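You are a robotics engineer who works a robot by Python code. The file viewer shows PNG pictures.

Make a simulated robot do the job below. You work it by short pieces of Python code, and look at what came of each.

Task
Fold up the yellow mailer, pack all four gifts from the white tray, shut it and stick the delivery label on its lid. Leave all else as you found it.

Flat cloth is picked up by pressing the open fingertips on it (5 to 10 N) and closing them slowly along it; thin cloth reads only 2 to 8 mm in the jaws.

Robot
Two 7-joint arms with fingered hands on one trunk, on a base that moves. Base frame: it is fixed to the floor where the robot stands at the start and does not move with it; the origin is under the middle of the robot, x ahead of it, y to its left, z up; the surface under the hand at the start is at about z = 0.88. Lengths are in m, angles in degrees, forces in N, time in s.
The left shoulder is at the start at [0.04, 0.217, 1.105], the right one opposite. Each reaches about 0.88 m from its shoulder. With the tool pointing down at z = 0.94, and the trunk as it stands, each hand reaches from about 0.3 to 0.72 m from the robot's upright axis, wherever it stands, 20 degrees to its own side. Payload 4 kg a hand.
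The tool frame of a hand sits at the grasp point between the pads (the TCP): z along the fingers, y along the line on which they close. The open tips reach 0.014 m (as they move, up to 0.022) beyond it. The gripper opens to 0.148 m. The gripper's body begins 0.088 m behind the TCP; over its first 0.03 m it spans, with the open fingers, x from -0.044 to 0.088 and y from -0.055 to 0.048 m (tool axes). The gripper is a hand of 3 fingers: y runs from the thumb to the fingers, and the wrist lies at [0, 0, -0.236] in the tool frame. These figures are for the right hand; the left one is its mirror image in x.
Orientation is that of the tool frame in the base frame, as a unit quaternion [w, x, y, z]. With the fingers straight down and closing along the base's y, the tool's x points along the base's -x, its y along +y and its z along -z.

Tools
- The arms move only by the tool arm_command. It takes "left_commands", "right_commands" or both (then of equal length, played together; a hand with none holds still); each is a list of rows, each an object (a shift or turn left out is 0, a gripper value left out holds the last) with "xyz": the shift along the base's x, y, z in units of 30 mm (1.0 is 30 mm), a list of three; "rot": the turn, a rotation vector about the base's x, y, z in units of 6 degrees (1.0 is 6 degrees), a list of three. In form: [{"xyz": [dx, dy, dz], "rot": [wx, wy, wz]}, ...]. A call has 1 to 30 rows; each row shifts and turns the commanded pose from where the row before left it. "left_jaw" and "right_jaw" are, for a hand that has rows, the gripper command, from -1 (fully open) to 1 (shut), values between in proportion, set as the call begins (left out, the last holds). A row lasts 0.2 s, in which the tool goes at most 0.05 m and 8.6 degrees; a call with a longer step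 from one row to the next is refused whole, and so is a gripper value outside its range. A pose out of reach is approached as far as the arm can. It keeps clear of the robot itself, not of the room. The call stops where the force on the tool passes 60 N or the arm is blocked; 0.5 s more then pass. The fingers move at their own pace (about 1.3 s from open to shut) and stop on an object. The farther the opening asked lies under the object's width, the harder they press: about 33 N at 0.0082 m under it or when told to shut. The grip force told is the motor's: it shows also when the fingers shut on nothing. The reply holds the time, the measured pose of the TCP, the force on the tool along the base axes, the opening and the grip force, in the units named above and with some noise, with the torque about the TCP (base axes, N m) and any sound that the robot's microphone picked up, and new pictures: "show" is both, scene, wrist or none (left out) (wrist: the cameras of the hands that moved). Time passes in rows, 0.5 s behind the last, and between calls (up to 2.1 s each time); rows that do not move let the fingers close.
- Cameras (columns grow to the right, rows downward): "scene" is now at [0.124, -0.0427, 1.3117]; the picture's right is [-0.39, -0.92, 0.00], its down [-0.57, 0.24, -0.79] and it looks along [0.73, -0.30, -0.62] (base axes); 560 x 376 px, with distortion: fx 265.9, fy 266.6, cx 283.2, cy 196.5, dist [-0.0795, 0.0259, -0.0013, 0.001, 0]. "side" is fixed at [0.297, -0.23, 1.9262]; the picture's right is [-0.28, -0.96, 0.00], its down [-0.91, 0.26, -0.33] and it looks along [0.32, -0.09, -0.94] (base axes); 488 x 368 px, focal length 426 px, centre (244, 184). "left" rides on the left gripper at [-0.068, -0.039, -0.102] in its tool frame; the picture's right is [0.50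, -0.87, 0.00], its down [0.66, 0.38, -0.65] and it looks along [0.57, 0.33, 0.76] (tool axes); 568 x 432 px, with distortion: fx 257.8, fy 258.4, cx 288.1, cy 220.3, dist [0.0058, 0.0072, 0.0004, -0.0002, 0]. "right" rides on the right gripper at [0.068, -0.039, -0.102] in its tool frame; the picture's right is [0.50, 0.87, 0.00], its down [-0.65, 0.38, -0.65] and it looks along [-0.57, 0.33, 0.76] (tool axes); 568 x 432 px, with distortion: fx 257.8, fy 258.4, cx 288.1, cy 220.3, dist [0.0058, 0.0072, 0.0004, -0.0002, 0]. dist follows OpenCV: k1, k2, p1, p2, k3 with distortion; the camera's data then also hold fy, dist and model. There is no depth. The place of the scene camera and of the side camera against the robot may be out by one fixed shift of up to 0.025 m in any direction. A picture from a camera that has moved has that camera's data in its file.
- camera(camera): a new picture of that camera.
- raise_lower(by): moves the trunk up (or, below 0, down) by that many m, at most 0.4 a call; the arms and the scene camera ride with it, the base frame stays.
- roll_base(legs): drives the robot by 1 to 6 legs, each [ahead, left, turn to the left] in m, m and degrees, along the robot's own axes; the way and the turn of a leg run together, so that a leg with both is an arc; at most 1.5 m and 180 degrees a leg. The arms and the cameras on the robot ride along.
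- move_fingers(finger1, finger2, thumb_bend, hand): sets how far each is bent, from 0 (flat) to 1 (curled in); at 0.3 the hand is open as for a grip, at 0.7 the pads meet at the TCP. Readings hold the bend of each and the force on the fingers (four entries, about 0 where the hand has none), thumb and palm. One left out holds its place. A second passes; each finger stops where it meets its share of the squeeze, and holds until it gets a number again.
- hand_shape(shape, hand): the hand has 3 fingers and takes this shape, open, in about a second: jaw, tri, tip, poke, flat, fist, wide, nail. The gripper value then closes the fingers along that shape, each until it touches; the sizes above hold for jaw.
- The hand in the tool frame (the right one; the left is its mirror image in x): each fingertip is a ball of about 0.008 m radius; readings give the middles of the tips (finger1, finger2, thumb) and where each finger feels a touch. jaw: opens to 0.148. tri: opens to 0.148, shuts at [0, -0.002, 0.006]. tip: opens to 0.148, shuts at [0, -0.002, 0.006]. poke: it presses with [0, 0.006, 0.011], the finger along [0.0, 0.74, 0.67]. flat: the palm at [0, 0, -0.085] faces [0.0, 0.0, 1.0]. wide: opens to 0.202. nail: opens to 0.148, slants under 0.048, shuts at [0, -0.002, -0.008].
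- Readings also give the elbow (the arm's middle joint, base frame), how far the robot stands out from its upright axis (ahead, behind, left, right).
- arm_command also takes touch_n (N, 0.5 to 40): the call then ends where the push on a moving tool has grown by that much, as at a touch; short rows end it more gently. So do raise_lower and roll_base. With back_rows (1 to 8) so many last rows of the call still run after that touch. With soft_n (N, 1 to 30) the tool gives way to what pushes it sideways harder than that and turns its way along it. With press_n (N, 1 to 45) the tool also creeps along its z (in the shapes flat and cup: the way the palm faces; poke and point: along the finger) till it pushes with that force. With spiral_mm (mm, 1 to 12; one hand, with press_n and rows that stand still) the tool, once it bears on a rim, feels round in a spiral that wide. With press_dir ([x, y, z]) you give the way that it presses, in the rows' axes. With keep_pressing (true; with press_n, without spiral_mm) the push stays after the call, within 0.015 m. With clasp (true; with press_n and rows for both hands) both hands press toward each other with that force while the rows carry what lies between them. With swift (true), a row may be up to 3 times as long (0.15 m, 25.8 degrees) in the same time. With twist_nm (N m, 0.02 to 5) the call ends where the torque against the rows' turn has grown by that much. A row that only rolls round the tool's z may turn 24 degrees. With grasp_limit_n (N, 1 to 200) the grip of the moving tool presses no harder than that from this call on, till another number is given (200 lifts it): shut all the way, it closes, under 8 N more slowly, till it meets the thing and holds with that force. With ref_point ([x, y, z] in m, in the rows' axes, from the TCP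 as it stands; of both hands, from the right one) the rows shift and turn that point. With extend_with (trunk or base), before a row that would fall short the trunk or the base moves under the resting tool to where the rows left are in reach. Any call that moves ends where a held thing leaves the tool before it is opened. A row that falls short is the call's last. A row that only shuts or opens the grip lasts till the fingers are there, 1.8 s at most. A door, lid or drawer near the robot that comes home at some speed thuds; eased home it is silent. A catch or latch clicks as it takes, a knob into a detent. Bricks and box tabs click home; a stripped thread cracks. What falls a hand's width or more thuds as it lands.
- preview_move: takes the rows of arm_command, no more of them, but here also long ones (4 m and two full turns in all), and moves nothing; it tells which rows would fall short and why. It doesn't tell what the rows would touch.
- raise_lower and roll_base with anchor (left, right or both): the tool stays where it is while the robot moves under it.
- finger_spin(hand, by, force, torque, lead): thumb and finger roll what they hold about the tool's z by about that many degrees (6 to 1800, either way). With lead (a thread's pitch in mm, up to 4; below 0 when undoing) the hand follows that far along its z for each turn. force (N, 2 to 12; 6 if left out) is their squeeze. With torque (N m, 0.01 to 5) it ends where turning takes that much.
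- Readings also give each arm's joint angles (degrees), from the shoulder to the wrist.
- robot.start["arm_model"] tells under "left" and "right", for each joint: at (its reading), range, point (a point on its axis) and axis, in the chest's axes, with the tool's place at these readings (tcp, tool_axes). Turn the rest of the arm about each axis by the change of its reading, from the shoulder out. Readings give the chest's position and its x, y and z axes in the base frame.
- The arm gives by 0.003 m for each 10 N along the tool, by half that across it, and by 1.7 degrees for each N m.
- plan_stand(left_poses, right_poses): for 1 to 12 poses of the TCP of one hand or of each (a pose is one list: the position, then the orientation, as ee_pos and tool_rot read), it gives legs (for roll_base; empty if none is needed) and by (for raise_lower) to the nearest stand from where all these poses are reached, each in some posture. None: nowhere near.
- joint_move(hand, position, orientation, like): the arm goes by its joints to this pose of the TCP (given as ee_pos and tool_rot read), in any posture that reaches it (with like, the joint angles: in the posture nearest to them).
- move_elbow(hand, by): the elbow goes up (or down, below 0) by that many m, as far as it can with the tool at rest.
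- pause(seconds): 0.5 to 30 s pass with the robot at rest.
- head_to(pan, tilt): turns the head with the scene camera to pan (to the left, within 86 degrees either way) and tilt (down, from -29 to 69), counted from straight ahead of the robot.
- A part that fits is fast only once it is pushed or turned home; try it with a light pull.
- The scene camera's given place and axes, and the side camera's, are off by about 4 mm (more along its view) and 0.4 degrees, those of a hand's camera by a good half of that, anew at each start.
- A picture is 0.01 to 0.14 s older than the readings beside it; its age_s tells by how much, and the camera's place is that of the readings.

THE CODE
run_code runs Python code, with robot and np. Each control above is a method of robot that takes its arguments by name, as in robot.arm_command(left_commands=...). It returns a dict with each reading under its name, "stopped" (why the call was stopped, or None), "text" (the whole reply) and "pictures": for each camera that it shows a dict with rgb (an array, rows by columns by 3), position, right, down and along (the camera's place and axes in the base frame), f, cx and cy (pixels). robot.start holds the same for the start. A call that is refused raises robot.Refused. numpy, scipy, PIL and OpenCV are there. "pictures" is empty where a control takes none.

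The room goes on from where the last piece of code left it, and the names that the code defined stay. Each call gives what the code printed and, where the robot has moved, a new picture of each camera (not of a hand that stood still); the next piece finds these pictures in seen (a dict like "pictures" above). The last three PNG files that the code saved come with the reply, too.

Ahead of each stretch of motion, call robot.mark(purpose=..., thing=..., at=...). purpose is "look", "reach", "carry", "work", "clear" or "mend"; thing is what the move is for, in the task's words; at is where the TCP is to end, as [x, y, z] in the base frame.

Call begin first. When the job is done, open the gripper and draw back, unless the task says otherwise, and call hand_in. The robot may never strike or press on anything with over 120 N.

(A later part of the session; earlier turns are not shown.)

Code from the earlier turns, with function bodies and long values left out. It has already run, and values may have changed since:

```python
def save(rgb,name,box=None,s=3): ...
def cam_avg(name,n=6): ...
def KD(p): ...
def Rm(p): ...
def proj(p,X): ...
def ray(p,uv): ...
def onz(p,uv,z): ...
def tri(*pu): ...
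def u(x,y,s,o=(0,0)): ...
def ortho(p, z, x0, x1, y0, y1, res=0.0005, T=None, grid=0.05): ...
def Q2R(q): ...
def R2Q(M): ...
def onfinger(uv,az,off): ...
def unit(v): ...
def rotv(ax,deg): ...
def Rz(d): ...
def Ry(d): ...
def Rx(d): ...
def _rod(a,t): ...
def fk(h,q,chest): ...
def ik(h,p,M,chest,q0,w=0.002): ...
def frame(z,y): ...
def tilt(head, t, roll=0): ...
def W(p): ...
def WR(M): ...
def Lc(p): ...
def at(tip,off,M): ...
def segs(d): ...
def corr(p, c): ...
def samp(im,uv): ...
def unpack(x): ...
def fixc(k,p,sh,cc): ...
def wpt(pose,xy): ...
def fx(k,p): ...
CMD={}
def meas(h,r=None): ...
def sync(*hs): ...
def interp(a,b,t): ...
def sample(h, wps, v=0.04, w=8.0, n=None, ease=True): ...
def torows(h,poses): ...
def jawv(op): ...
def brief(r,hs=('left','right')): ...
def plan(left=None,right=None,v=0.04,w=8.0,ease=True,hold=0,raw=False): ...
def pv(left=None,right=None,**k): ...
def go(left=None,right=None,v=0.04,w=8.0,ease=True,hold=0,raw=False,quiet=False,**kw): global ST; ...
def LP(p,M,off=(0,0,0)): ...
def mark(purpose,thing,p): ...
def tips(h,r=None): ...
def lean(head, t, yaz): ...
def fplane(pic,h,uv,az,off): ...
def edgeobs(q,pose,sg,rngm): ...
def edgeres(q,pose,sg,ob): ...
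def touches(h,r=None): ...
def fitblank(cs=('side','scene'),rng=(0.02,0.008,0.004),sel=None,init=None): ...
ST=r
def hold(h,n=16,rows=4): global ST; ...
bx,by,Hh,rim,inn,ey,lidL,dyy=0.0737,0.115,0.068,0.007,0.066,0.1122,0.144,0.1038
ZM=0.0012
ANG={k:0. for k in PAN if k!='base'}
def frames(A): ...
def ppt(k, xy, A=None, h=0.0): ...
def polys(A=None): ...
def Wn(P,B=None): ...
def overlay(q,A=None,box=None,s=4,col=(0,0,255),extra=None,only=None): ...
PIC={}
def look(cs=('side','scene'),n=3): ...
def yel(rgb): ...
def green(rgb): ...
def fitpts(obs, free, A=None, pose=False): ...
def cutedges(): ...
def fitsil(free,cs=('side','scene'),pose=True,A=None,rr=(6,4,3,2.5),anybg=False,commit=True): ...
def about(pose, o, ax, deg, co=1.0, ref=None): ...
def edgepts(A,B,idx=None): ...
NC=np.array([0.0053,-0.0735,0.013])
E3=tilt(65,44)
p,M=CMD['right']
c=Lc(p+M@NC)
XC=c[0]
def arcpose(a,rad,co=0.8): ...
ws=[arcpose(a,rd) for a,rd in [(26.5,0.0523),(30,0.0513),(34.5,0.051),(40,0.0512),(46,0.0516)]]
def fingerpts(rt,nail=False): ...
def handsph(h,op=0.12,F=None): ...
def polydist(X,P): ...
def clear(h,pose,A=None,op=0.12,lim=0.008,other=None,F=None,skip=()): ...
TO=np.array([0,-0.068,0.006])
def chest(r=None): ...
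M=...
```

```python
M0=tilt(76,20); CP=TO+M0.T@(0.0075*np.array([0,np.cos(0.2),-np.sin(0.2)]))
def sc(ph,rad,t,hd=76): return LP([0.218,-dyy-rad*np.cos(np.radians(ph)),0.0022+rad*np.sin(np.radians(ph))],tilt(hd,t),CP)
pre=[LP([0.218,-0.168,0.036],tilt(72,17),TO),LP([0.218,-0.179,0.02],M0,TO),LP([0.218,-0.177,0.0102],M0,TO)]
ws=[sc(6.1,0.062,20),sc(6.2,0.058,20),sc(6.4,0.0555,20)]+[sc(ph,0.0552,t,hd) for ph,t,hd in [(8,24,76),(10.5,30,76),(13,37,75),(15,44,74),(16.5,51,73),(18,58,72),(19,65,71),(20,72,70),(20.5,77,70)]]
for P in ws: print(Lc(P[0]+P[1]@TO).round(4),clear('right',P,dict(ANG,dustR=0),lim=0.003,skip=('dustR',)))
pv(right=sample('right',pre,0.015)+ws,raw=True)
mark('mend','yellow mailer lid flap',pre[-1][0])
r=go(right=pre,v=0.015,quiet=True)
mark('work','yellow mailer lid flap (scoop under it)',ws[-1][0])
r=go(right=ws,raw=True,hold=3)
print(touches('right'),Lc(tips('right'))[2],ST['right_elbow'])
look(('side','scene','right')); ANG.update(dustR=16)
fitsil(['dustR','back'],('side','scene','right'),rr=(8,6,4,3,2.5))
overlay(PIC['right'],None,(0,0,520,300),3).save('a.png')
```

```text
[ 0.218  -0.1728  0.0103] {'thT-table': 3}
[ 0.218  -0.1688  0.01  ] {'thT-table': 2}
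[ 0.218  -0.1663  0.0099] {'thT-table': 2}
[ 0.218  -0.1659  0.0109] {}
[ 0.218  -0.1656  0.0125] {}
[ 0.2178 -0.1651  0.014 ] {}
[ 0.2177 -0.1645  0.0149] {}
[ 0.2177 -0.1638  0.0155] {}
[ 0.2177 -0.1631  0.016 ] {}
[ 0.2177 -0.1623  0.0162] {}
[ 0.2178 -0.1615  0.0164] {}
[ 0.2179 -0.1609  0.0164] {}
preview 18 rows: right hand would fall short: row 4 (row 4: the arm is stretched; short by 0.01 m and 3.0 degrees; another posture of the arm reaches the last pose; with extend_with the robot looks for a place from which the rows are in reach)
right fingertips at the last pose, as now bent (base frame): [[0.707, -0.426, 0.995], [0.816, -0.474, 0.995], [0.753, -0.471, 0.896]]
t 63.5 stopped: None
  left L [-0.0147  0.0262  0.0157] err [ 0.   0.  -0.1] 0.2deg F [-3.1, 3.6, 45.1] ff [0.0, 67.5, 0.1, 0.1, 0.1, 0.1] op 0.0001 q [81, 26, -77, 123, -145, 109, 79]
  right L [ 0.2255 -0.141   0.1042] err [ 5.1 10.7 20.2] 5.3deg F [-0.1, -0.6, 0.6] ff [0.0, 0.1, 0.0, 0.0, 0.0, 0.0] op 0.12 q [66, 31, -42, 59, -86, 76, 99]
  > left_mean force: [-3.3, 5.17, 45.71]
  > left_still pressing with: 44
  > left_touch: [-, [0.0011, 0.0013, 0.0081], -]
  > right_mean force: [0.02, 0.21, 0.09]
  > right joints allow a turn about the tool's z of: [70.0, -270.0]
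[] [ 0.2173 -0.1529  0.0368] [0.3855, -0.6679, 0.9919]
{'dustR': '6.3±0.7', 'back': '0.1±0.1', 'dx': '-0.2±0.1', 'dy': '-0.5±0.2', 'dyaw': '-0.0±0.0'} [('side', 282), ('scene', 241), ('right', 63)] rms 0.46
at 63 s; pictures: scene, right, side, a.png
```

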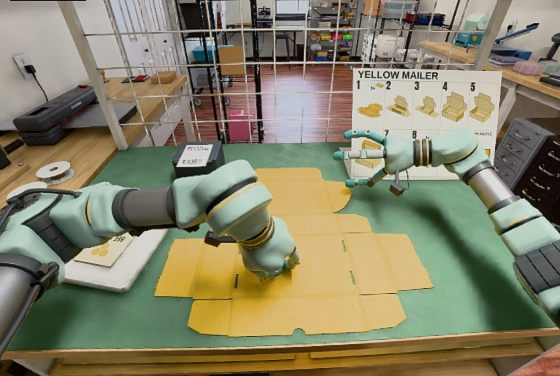

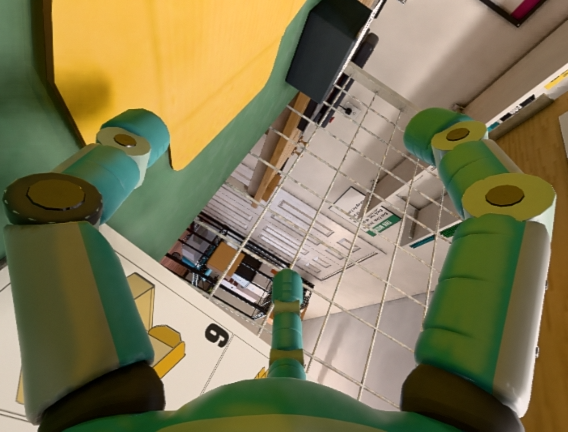

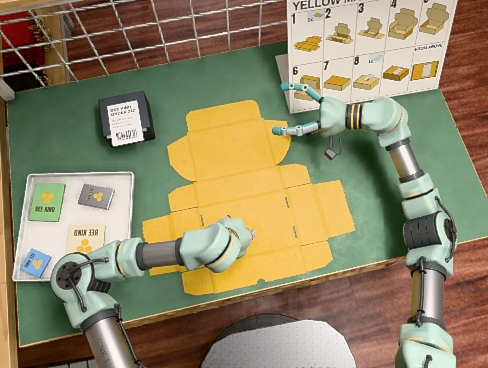

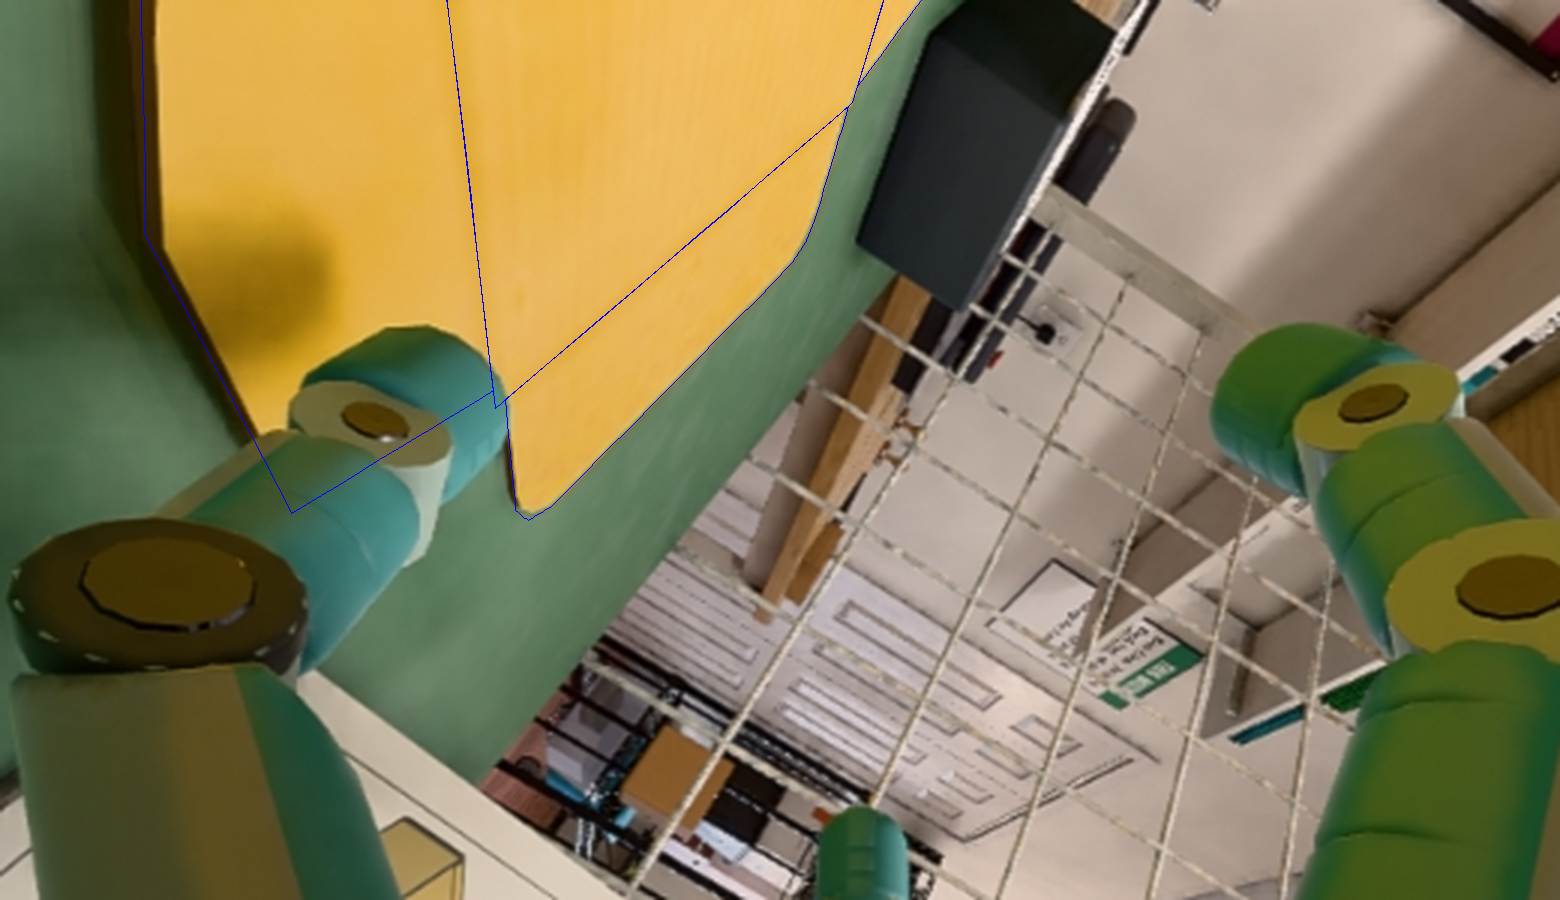

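```python
sync('right'); ANG['back']=0
def ok(left=None,right=None,**k):
    t=pv(left,right,**k)
    if 'every row is in reach' not in t: raise RuntimeError('preview failed')
M0=tilt(72,25); CP=TO+M0.T@(0.0075*np.array([0,np.cos(0.15),-np.sin(0.15)]))
def sc(ph,rad,t,hd=72): return LP([0.216,-dyy-rad*np.cos(np.radians(ph)),0.0022+rad*np.sin(np.radians(ph))],tilt(hd,t),CP)
pre=[LP([0.216,-0.176,0.03],tilt(72,55),TO),LP([0.216,-0.179,0.02],tilt(72,30),TO),LP([0.216,-0.177,0.0102],M0,TO)]
ws=[sc(6.3,0.062,25),sc(6.4,0.058,25),sc(6.6,0.0555,25)]+[sc(ph,0.0552,t,hd) for ph,t,hd in [(8,29,72),(10.5,35,72),(13,42,72),(15,49,72),(16.5,56,72),(18,63,72),(19,70,72),(20,76,72),(20.5,80,72)]]
ok(right=sample('right',pre,0.015)+ws,raw=True)
mark('mend','yellow mailer lid flap',pre[-1][0])
r=go(right=pre,v=0.015); print(Lc(tips('right'))[2])
```

```text
preview 20 rows: every row is in reach
right fingertips at the last pose, as now bent (base frame): [[0.701, -0.433, 0.998], [0.811, -0.477, 0.997], [0.749, -0.471, 0.897]]
t 66.1 stopped: None
  left L [-0.0145  0.0267  0.0157] err [ 0.   0.  -0.1] 0.2deg F [-3.1, 4.3, 45.4] ff [0.0, 67.4, 0.0, 0.0, 0.0, 0.1] op 0.0001 q [81, 26, -77, 123, -145, 109, 79]
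  right L [ 0.2359 -0.1205  0.046 ] err [1.6 0.2 1.6] 0.4deg F [0.4, -0.3, -0.2] ff [0.0, 0.1, 0.0, 0.0, 0.0, 0.0] op 0.12 q [90, 14, -77, 32, -111, 99, 94]
  > left_still pressing with: 44
  > left_touch: [-, [-0.0001, 0.0009, 0.0074], -]
  > right joints allow a turn about the tool's z of: [80.0, -260.0]
[ 0.217  -0.177   0.0113]
at 66 s; pictures: scene, right, side
```

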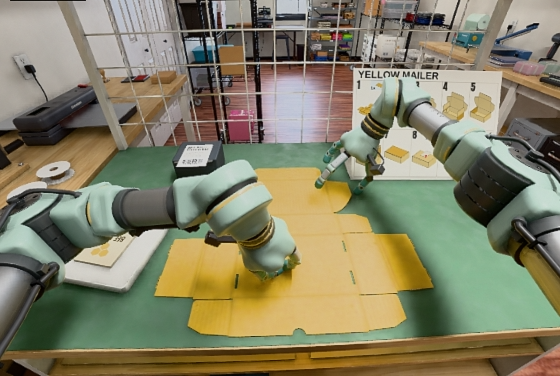

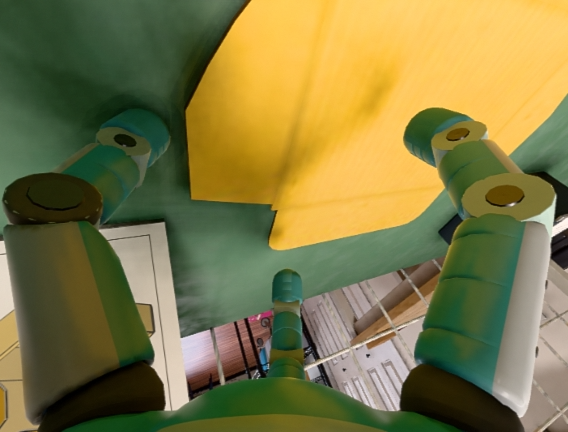

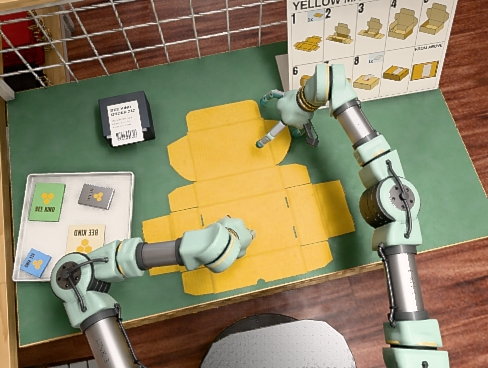

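```python
sync('right'); ok(right=ws,raw=True)
mark('work','yellow mailer lid flap (scoop under it)',ws[-1][0])
r=go(right=ws,raw=True,hold=3)
print(touches('right'),Lc(tips('right'))[2],ST['right_elbow'])
look(('side','scene','right')); ANG.update(dustR=16)
fitsil(['dustR','back'],('side','scene','right'),rr=(8,6,4,3,2.5))
overlay(PIC['right'],None,(0,0,520,300),3).save('a.png')
```

```text
preview 12 rows: every row is in reach
right fingertips at the last pose, as now bent (base frame): [[0.7, -0.433, 0.996], [0.809, -0.477, 0.996], [0.747, -0.471, 0.895]]
t 69.2 stopped: None
  left L [-0.0145  0.0266  0.0157] err [ 0.  -0.1 -0.1] 0.4deg F [-3.8, 5.6, 44.9] ff [0.0, 67.3, 0.1, 0.1, 0.0, 0.1] op 0.0001 q [81, 26, -77, 123, -145, 109, 79]
  right L [ 0.2166 -0.1576  0.0823] err [-2.  -2.1 -2.1] 0.3deg F [0.4, -4.2, -0.6] ff [0.0, 0.0, 0.1, 0.0, 2.4, 0.0] op 0.1205 q [63, 31, -41, 50, -78, 83, 80]
  > left_mean force: [-3.52, 6.31, 45.27]
  > left_still pressing with: 44
  > left_touch: [-, [0.0009, 0.0013, 0.0077], -]
  > right_mean force: [-0.47, -2.51, -0.28]
  > right_touch: [-, -, [0.0019, -0.0621, 0.0101]]
  > right joints allow a turn about the tool's z of: [90.0, -250.0]
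[(2, [0.2144, -0.158, 0.0194], [0.0017, 0.0049, 0.0045])] [ 0.2144 -0.1636  0.0154] [0.3857, -0.6619, 0.9823]
{'dustR': '17.5±0.8', 'back': '0.8±0.1', 'dx': '0.0±0.1', 'dy': '0.2±0.2', 'dyaw': '0.0±0.0'} [('side', 282), ('scene', 241), ('right', 56)] rms 0.44
at 69 s; pictures: scene, right, side, a.png
```

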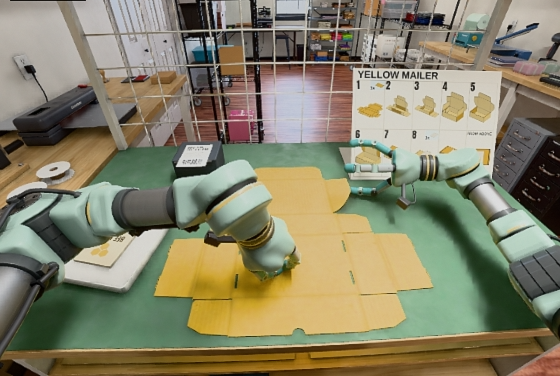

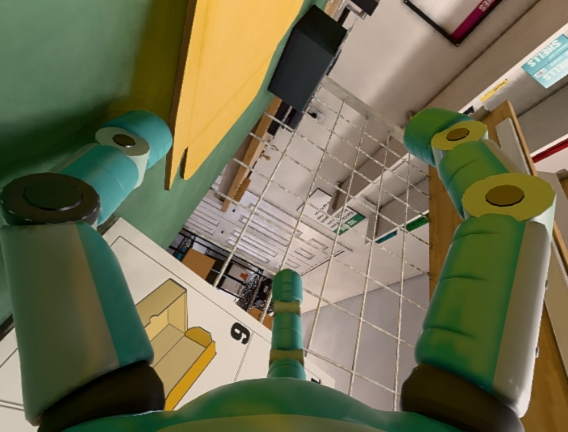

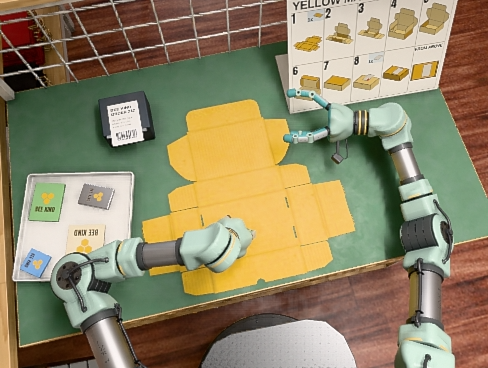

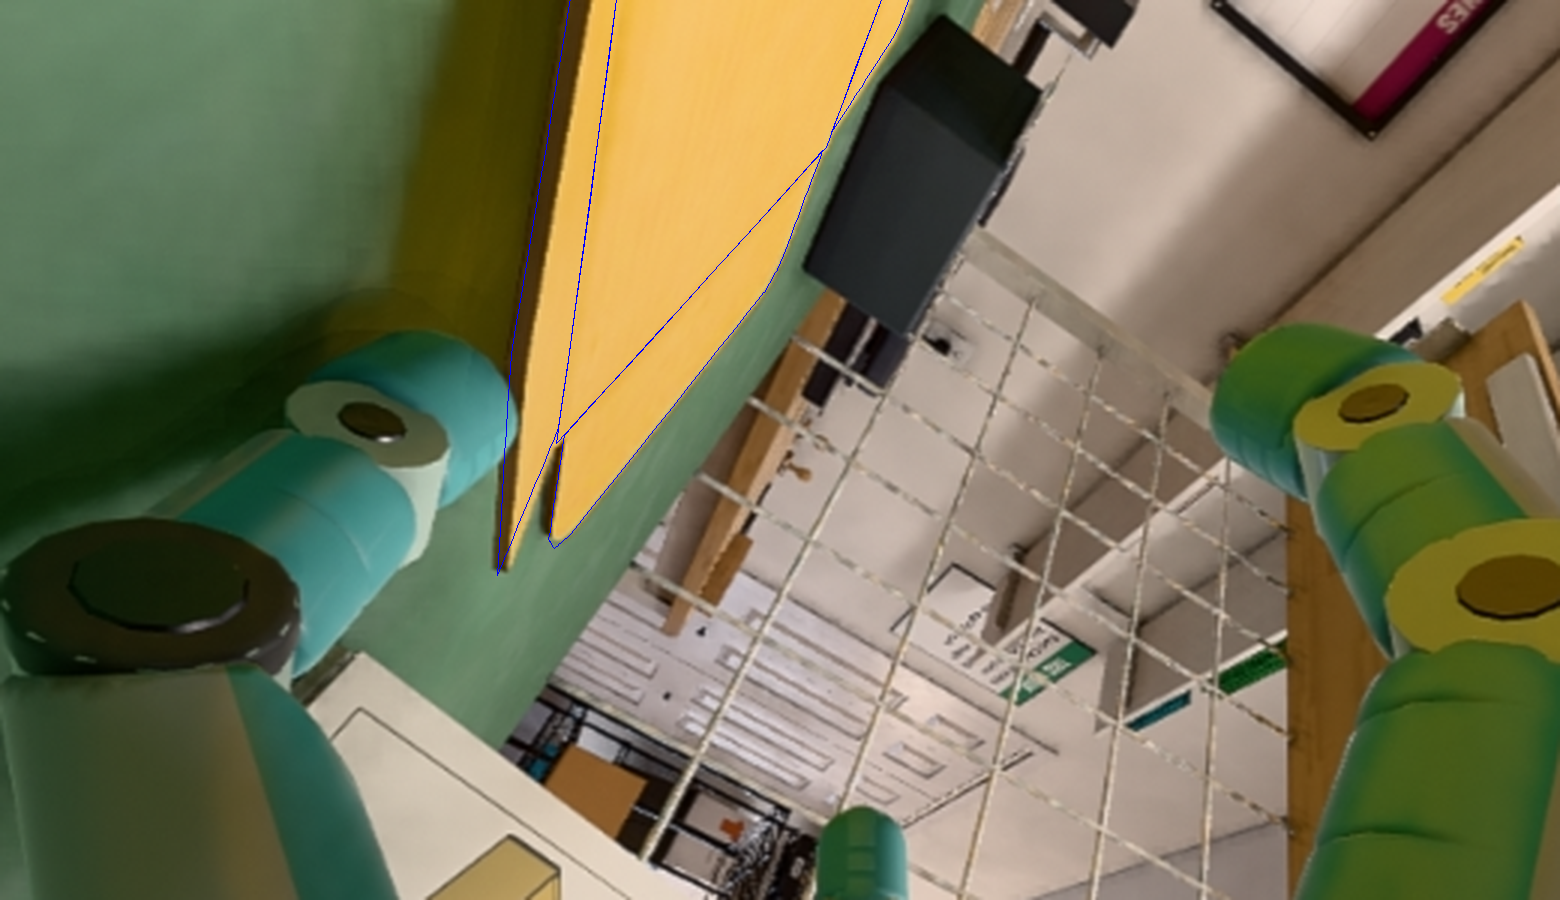

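```python
ws=[LP([0.215,y,z],tilt(hd,t),TO) for y,z,hd,t in [(-0.157,0.0145,72,82),(-0.151,0.014,72,83),(-0.143,0.015,73,83),(-0.135,0.017,74,83),(-0.128,0.021,75,83)]]
ws+=[LP([0.2135,-0.126,0.029],Ry(-3)@tilt(76,82),TO),LP([0.210,-0.126,0.040],Ry(-6)@tilt(77,81),TO)]
ok(right=ws,raw=True)
mark('work','yellow mailer back wall (raise)',ws[-1][0])
r=go(right=ws,raw=True,hold=3)
print(touches('right'),Lc(tips('right'))[2],ST['right_elbow'])
look(('side','scene','right')); ANG.update(dustR=17,back=11,lid=3)
fitsil(['dustR','back','lid'],('side','scene','right'),rr=(10,8,6,4,3,2.5))
overlay(PIC['right'],None,(0,0,520,330),3).save('a.png');overlay(PIC['scene'],None,(140,90,450,350),5).save('b.png')
```

```text
preview 7 rows: every row is in reach
right fingertips at the last pose, as now bent (base frame): [[0.682, -0.402, 1.014], [0.794, -0.437, 1.025], [0.743, -0.436, 0.92]]
t 71.7 stopped: None
  left L [-0.0145  0.0264  0.0157] err [ 0.  -0.1 -0.1] 0.1deg F [-3.9, 5.1, 44.9] ff [0.1, 67.5, 0.0, 0.0, 0.0, 0.0] op 0.0001 q [81, 26, -77, 123, -145, 109, 79]
  right L [ 0.2016 -0.1221  0.1055] err [-2.3 -0.6 -2.3] 0.4deg F [0.0, -2.6, -2.5] ff [0.0, 0.1, 0.0, 0.0, 2.7, 0.0] op 0.1214 q [63, 29, -39, 55, -79, 83, 77]
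  > left_mean force: [-3.5, 5.37, 45.53]
  > left_still pressing with: 44
  > left_touch: [-, [0.0004, 0.0007, 0.0084], -]
  > right_mean force: [0.91, -1.67, -1.73]
  > right_touch: [-, -, [0.0015, -0.0621, 0.007]]
  > right joints allow a turn about the tool's z of: [100.0, -250.0]
[(2, [0.206, -0.1249, 0.0432], [0.001, 0.0054, 0.001])] [ 0.207  -0.1269  0.0381] [0.3892, -0.6539, 0.9764]
{'dustR': '11.7±0.9', 'back': '15.4±1.0', 'lid': '2.6±1.5', 'dx': '-0.1±0.1', 'dy': '0.1±0.2', 'dyaw': '0.0±0.0'} [('side', 279), ('scene', 205), ('right', 2)] rms 0.43
at 72 s; pictures: scene, right, side, a.png, b.png
```

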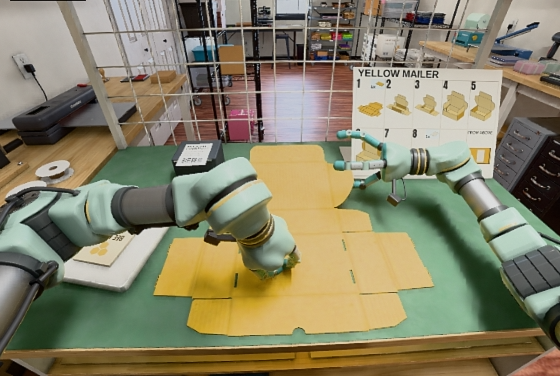

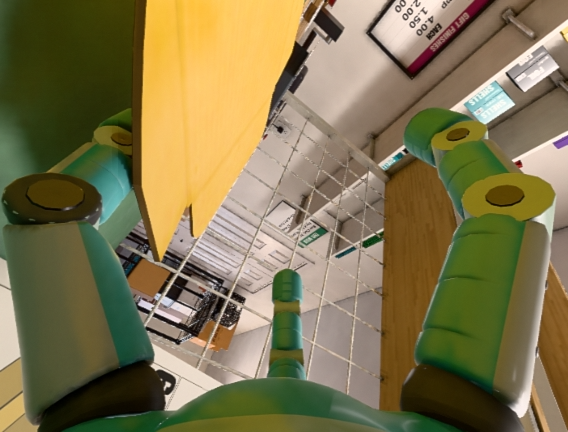

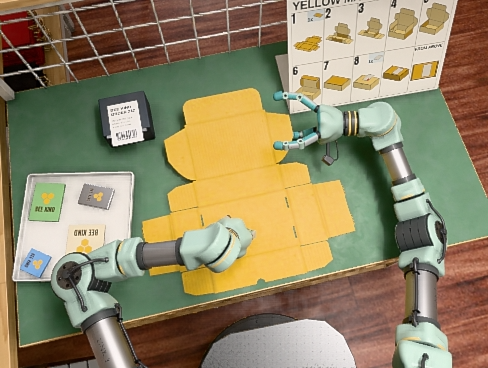

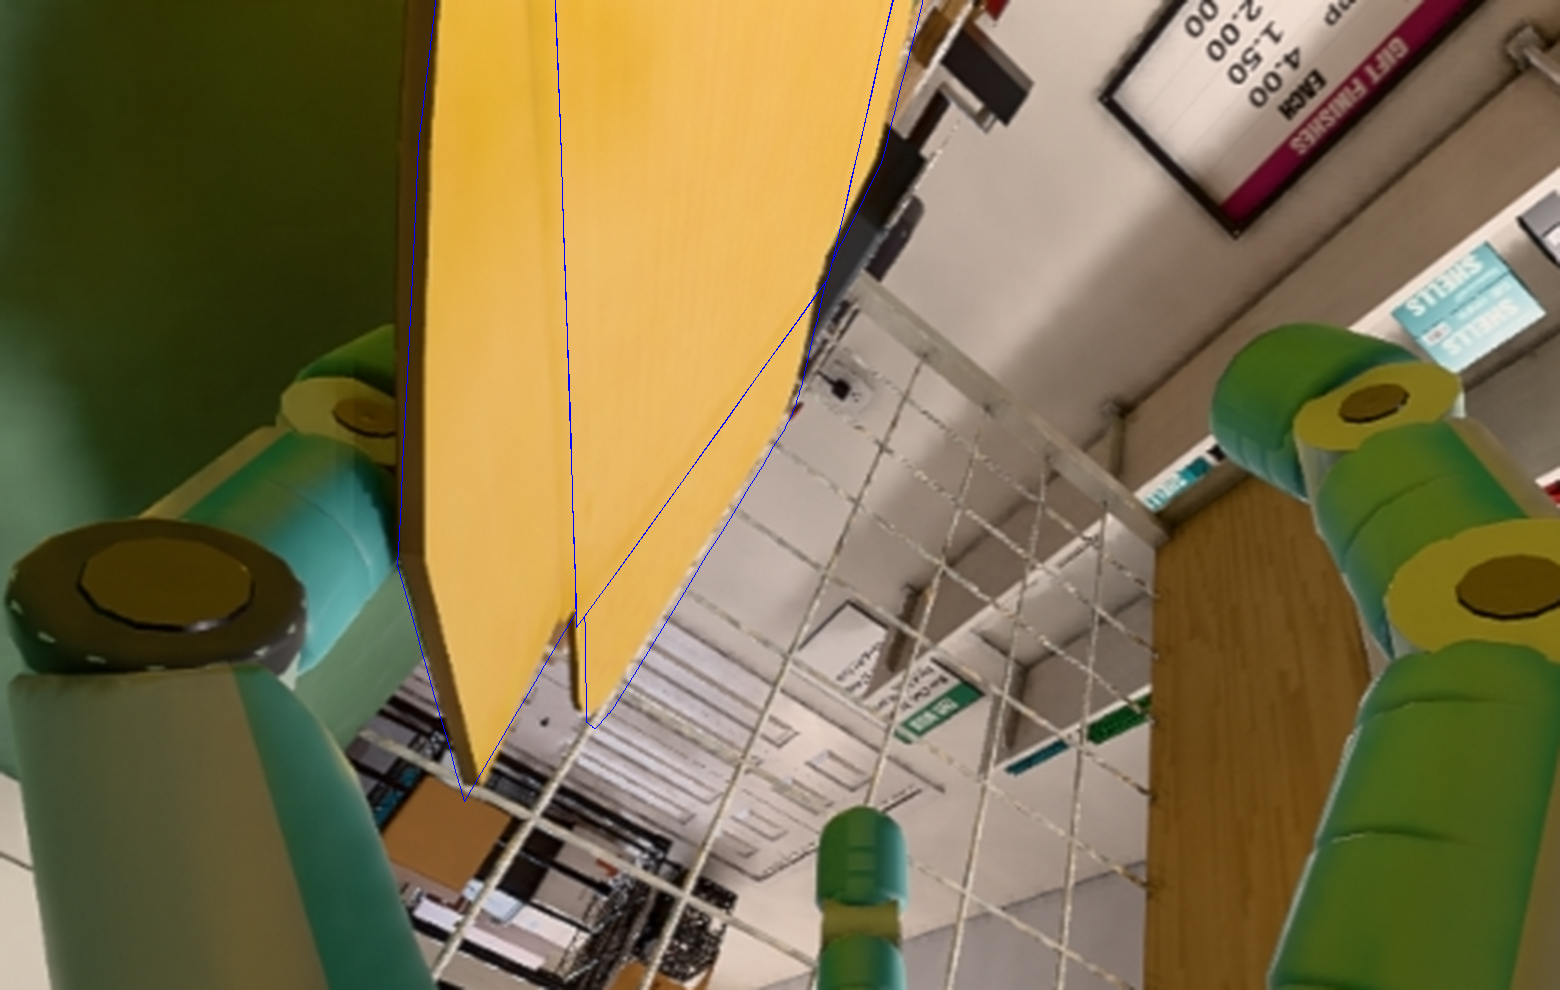

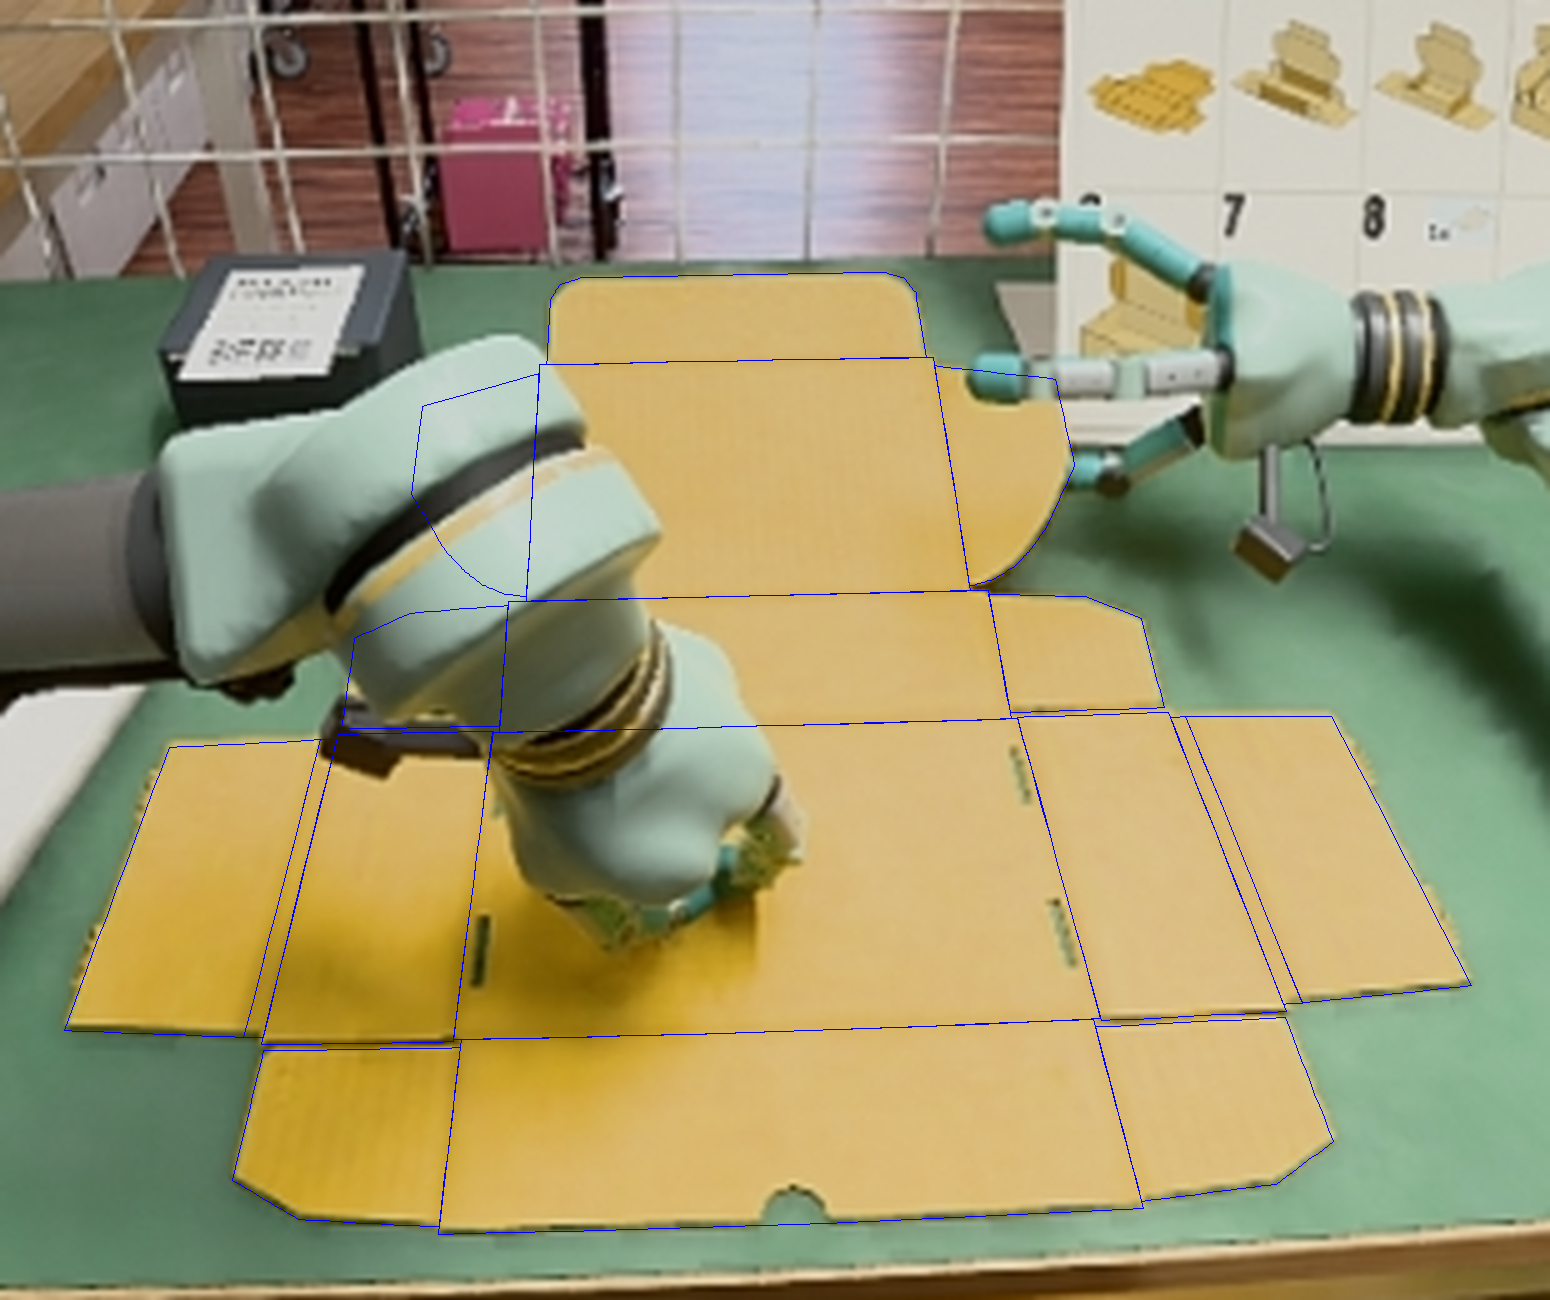

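```python
b0=Lc(CMD['right'][0]+CMD['right'][1]@TO); hinge=np.array([bx,0,ZM])
def backpose(th):
    a=th-15; b=Ry(-a)@(b0-hinge)+hinge; f=min(1,a/45)
    return LP(b,Ry(-(6+0.72*a))@tilt(77+13*f,81),TO)
for th in (30,50,70,90,105):
    A=dict(ANG,back=th,lid=5); P=backpose(th); print(th,clear('right',P,A,0.12,0.015,other=(CMD['left'],0)),clear('left',CMD['left'],A,0,0.02,skip=('base',)).get('wrist-tuck'),Lc(P[0]-0.236*P[1][:,2]).round(3))
ws=[backpose(t) for t in (18,24,31,38,45,52,59,65)]
ok(right=ws,raw=True)
hold('left',18,3)
mark('work','yellow mailer back wall (raise)',ws[-1][0])
r=go(right=ws,raw=True,hold=2)
print(touches('right'),Lc(tips('right'))[2],ST['right_elbow'])
look(('side','scene','right')); ANG.update(back=63,lid=5)
fitsil(['dustR','back','lid','tuck'],('side','scene'),rr=(10,8,6,4,3,2.5),anybg=True)
overlay(PIC['side'],None,(130,90,400,305),4).save('a.png');overlay(PIC['scene'],None,(140,30,450,350),4).save('b.png')
```

```text
30 {'thT-lid': 14, 'thp-dustR': 11, 'thm-dustR': -5, 'thd-dustR': -2, 'thT-dustR': 0} None [ 0.132 -0.352  0.165]
50 {'thT-lid': 14, 'thp-dustR': 11, 'thm-dustR': -4, 'thd-dustR': -1, 'thT-dustR': 0} None [ 0.099 -0.354  0.195]
70 {'thT-lid': 14, 'thp-dustR': 11, 'thm-dustR': -3, 'thd-dustR': -1, 'thT-dustR': 0} None [ 0.045 -0.355  0.209]
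90 {'thT-lid': 14, 'thp-dustR': 11, 'thm-dustR': -2, 'thd-dustR': 0, 'thT-dustR': 0} None [-0.019 -0.355  0.196]
105 {'thT-lid': 14, 'thp-dustR': 11, 'thm-dustR': -2, 'thd-dustR': 0, 'thT-dustR': 0} 8 [-0.064 -0.355  0.172]
preview 8 rows: every row is in reach
right fingertips at the last pose, as now bent (base frame): [[0.555, -0.407, 1.045], [0.643, -0.413, 1.124], [0.665, -0.431, 1.01]]
t 72.6 stopped: None
  left L [-0.0139  0.0263  0.016 ] err [0. 0. 0.] 0.0deg F [-1.9, 1.8, 19.3] ff [0.0, 0.0, 0.1, 0.0, 0.0, 0.0] op 0.0001 q [82, 26, -77, 123, -144, 110, 79]
  right L [ 0.2033 -0.1229  0.1047] err [-0.8 -1.4 -3.1] 0.3deg F [0.4, -1.6, -1.9] ff [0.0, 0.0, 0.0, 0.1, 2.2, 0.0] op 0.1209 q [63, 29, -39, 55, -79, 83, 78]
  > left_mean force: [-1.71, 3.5, 28.9]
  > left_still pressing with: 18
  > right_mean force: [0.17, -1.77, -1.77]
  > right_touch: [-, -, [0.0022, -0.062, 0.0057]]
  > left joints allow a turn about the tool's z of: [300.0, -110.0]
t 74.6 stopped: None
  left L [-0.014   0.0261  0.016 ] err [-0.1 -0.2  0. ] 0.2deg F [0.0, 1.8, 17.5] ff [0.1, 0.1, 0.0, 0.0, 0.0, 0.1] op 0.0001 q [82, 26, -77, 123, -144, 110, 79]
  right L [ 0.0845 -0.1222  0.1782] err [-1.6 -0.6 -3.1] 0.4deg F [0.9, -0.6, -1.4] ff [0.0, 0.0, 0.1, 0.0, 1.9, 0.0] op 0.1209 q [56, 40, -32, 87, -76, 81, 60]
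  > left_mean force: [0.24, 2.84, 17.03]
  > left_still pressing with: 18
  > right_mean force: [1.55, -0.13, -1.55]
  > right_touch: [-, -, [0.0033, -0.0619, 0.0068]]
  > right joints allow a turn about the tool's z of: [170.0, -230.0]
[(2, [0.1238, -0.1254, 0.1299], [0.0028, 0.0056, 0.0008])] [ 0.1295 -0.1271  0.1278] [0.3337, -0.7104, 0.9679]
{'dustR': '20.7±2.0', 'back': '60.8±0.6', 'lid': '9.3±1.0', 'tuck': '0.7±1.3', 'dx': '-0.3±0.1', 'dy': '0.1±0.2', 'dyaw': '-0.1±0.0'} [('side', 278), ('scene', 239)] rms 0.51
at 75 s; pictures: scene, right, side, a.png, b.png
```

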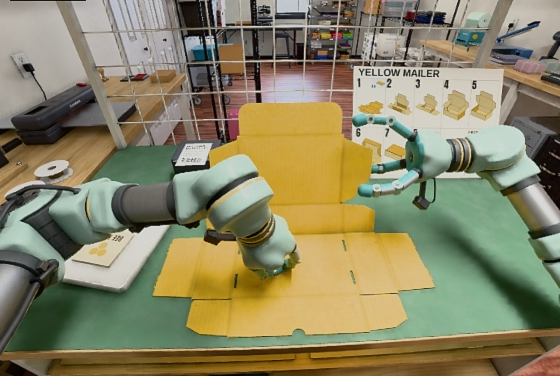

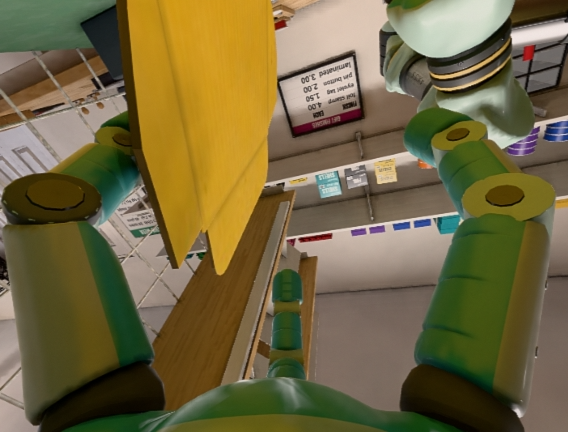

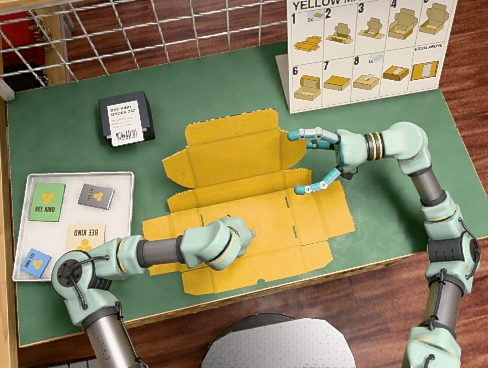

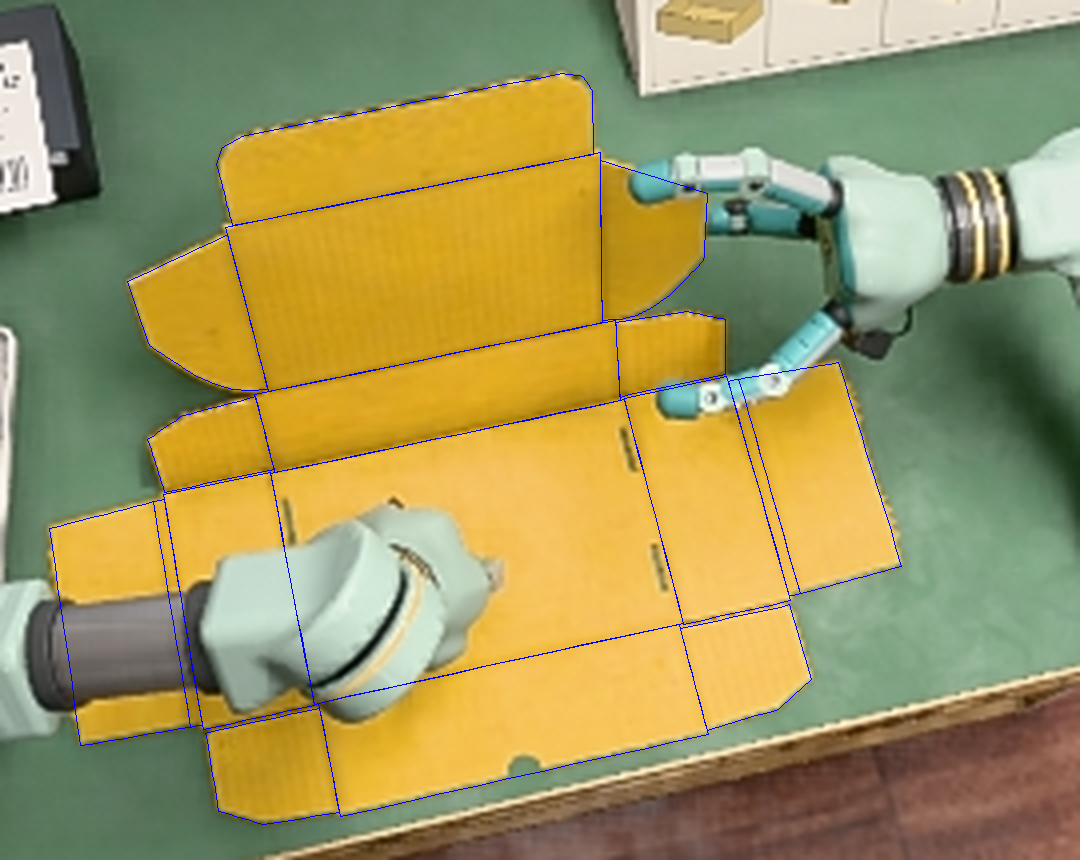

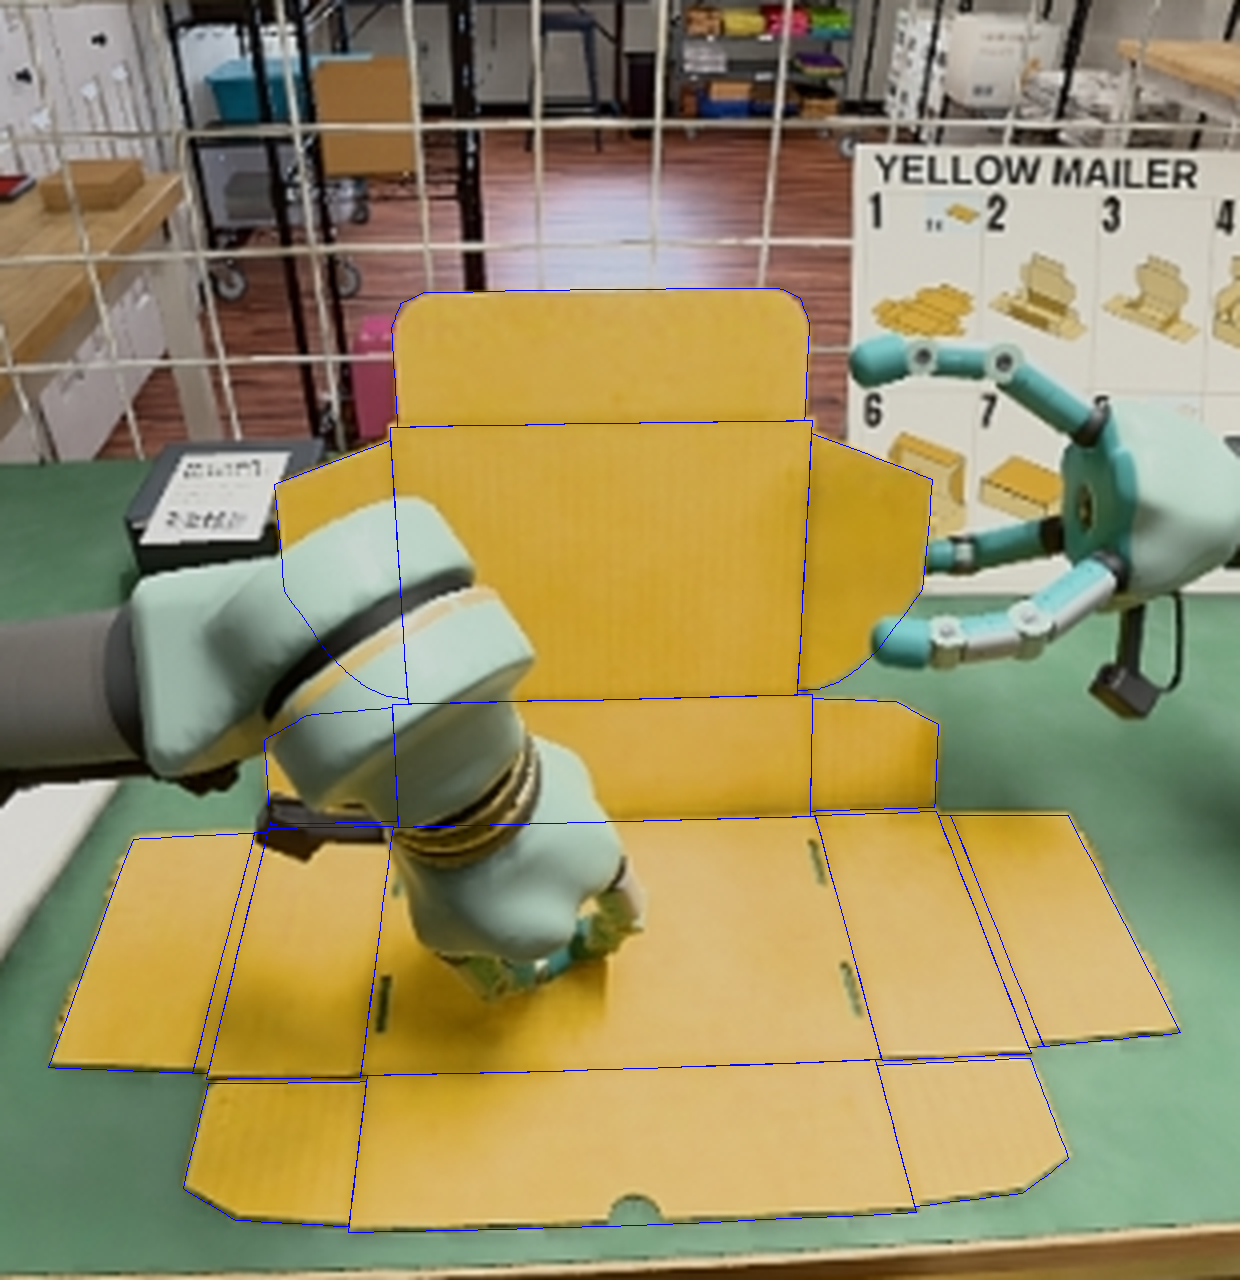

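```python
ws=[backpose(t) for t in (70,78,86,94,100,104,106.5)]
ws2=[backpose(t) for t in (104,97,90,84,79)]
ok(right=ws+ws2,raw=True)
mark('work','yellow mailer back wall (raise)',ws[-1][0])
r=go(right=ws,raw=True,hold=1)
look(('side','scene')); ANG.update(back=102,lid=9)
fitsil(['dustR','back','lid','tuck'],('side','scene'),rr=(8,6,4,3,2.5),anybg=True)
overlay(PIC['side'],None,(130,90,400,305),4).save('a.png')
```

```text
preview 12 rows: every row is in reach
right fingertips at the last pose, as now bent (base frame): [[0.517, -0.404, 1.035], [0.59, -0.41, 1.128], [0.632, -0.429, 1.02]]
t 76.8 stopped: None
  left L [-0.0137  0.0261  0.016 ] err [-0.1 -0.1  0. ] 0.0deg F [-1.1, 2.1, 18.7] ff [0.1, 0.0, 0.0, 0.0, 0.0, 0.0] op 0.0001 q [82, 26, -77, 123, -144, 109, 79]
  right L [-0.0342 -0.1217  0.156 ] err [-0.9 -0.2 -1.8] 0.4deg F [1.5, -0.3, 0.4] ff [0.0, 0.1, 0.0, 0.0, 1.7, 0.1] op 0.1211 q [31, 48, -15, 118, -74, 66, 44]
  > left_still pressing with: 18
  > right_touch: [-, -, [0.0046, -0.0628, 0.007]]
  > right joints allow a turn about the tool's z of: [210.0, -210.0]
{'dustR': '28.4±1.0', 'back': '103.3±0.2', 'lid': '4.0±0.3', 'tuck': '18.8±0.4', 'dx': '0.2±0.1', 'dy': '-0.4±0.2', 'dyaw': '-0.1±0.0'} [('side', 392), ('scene', 220)] rms 0.62
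at 77 s; pictures: scene, right, side, a.png
```

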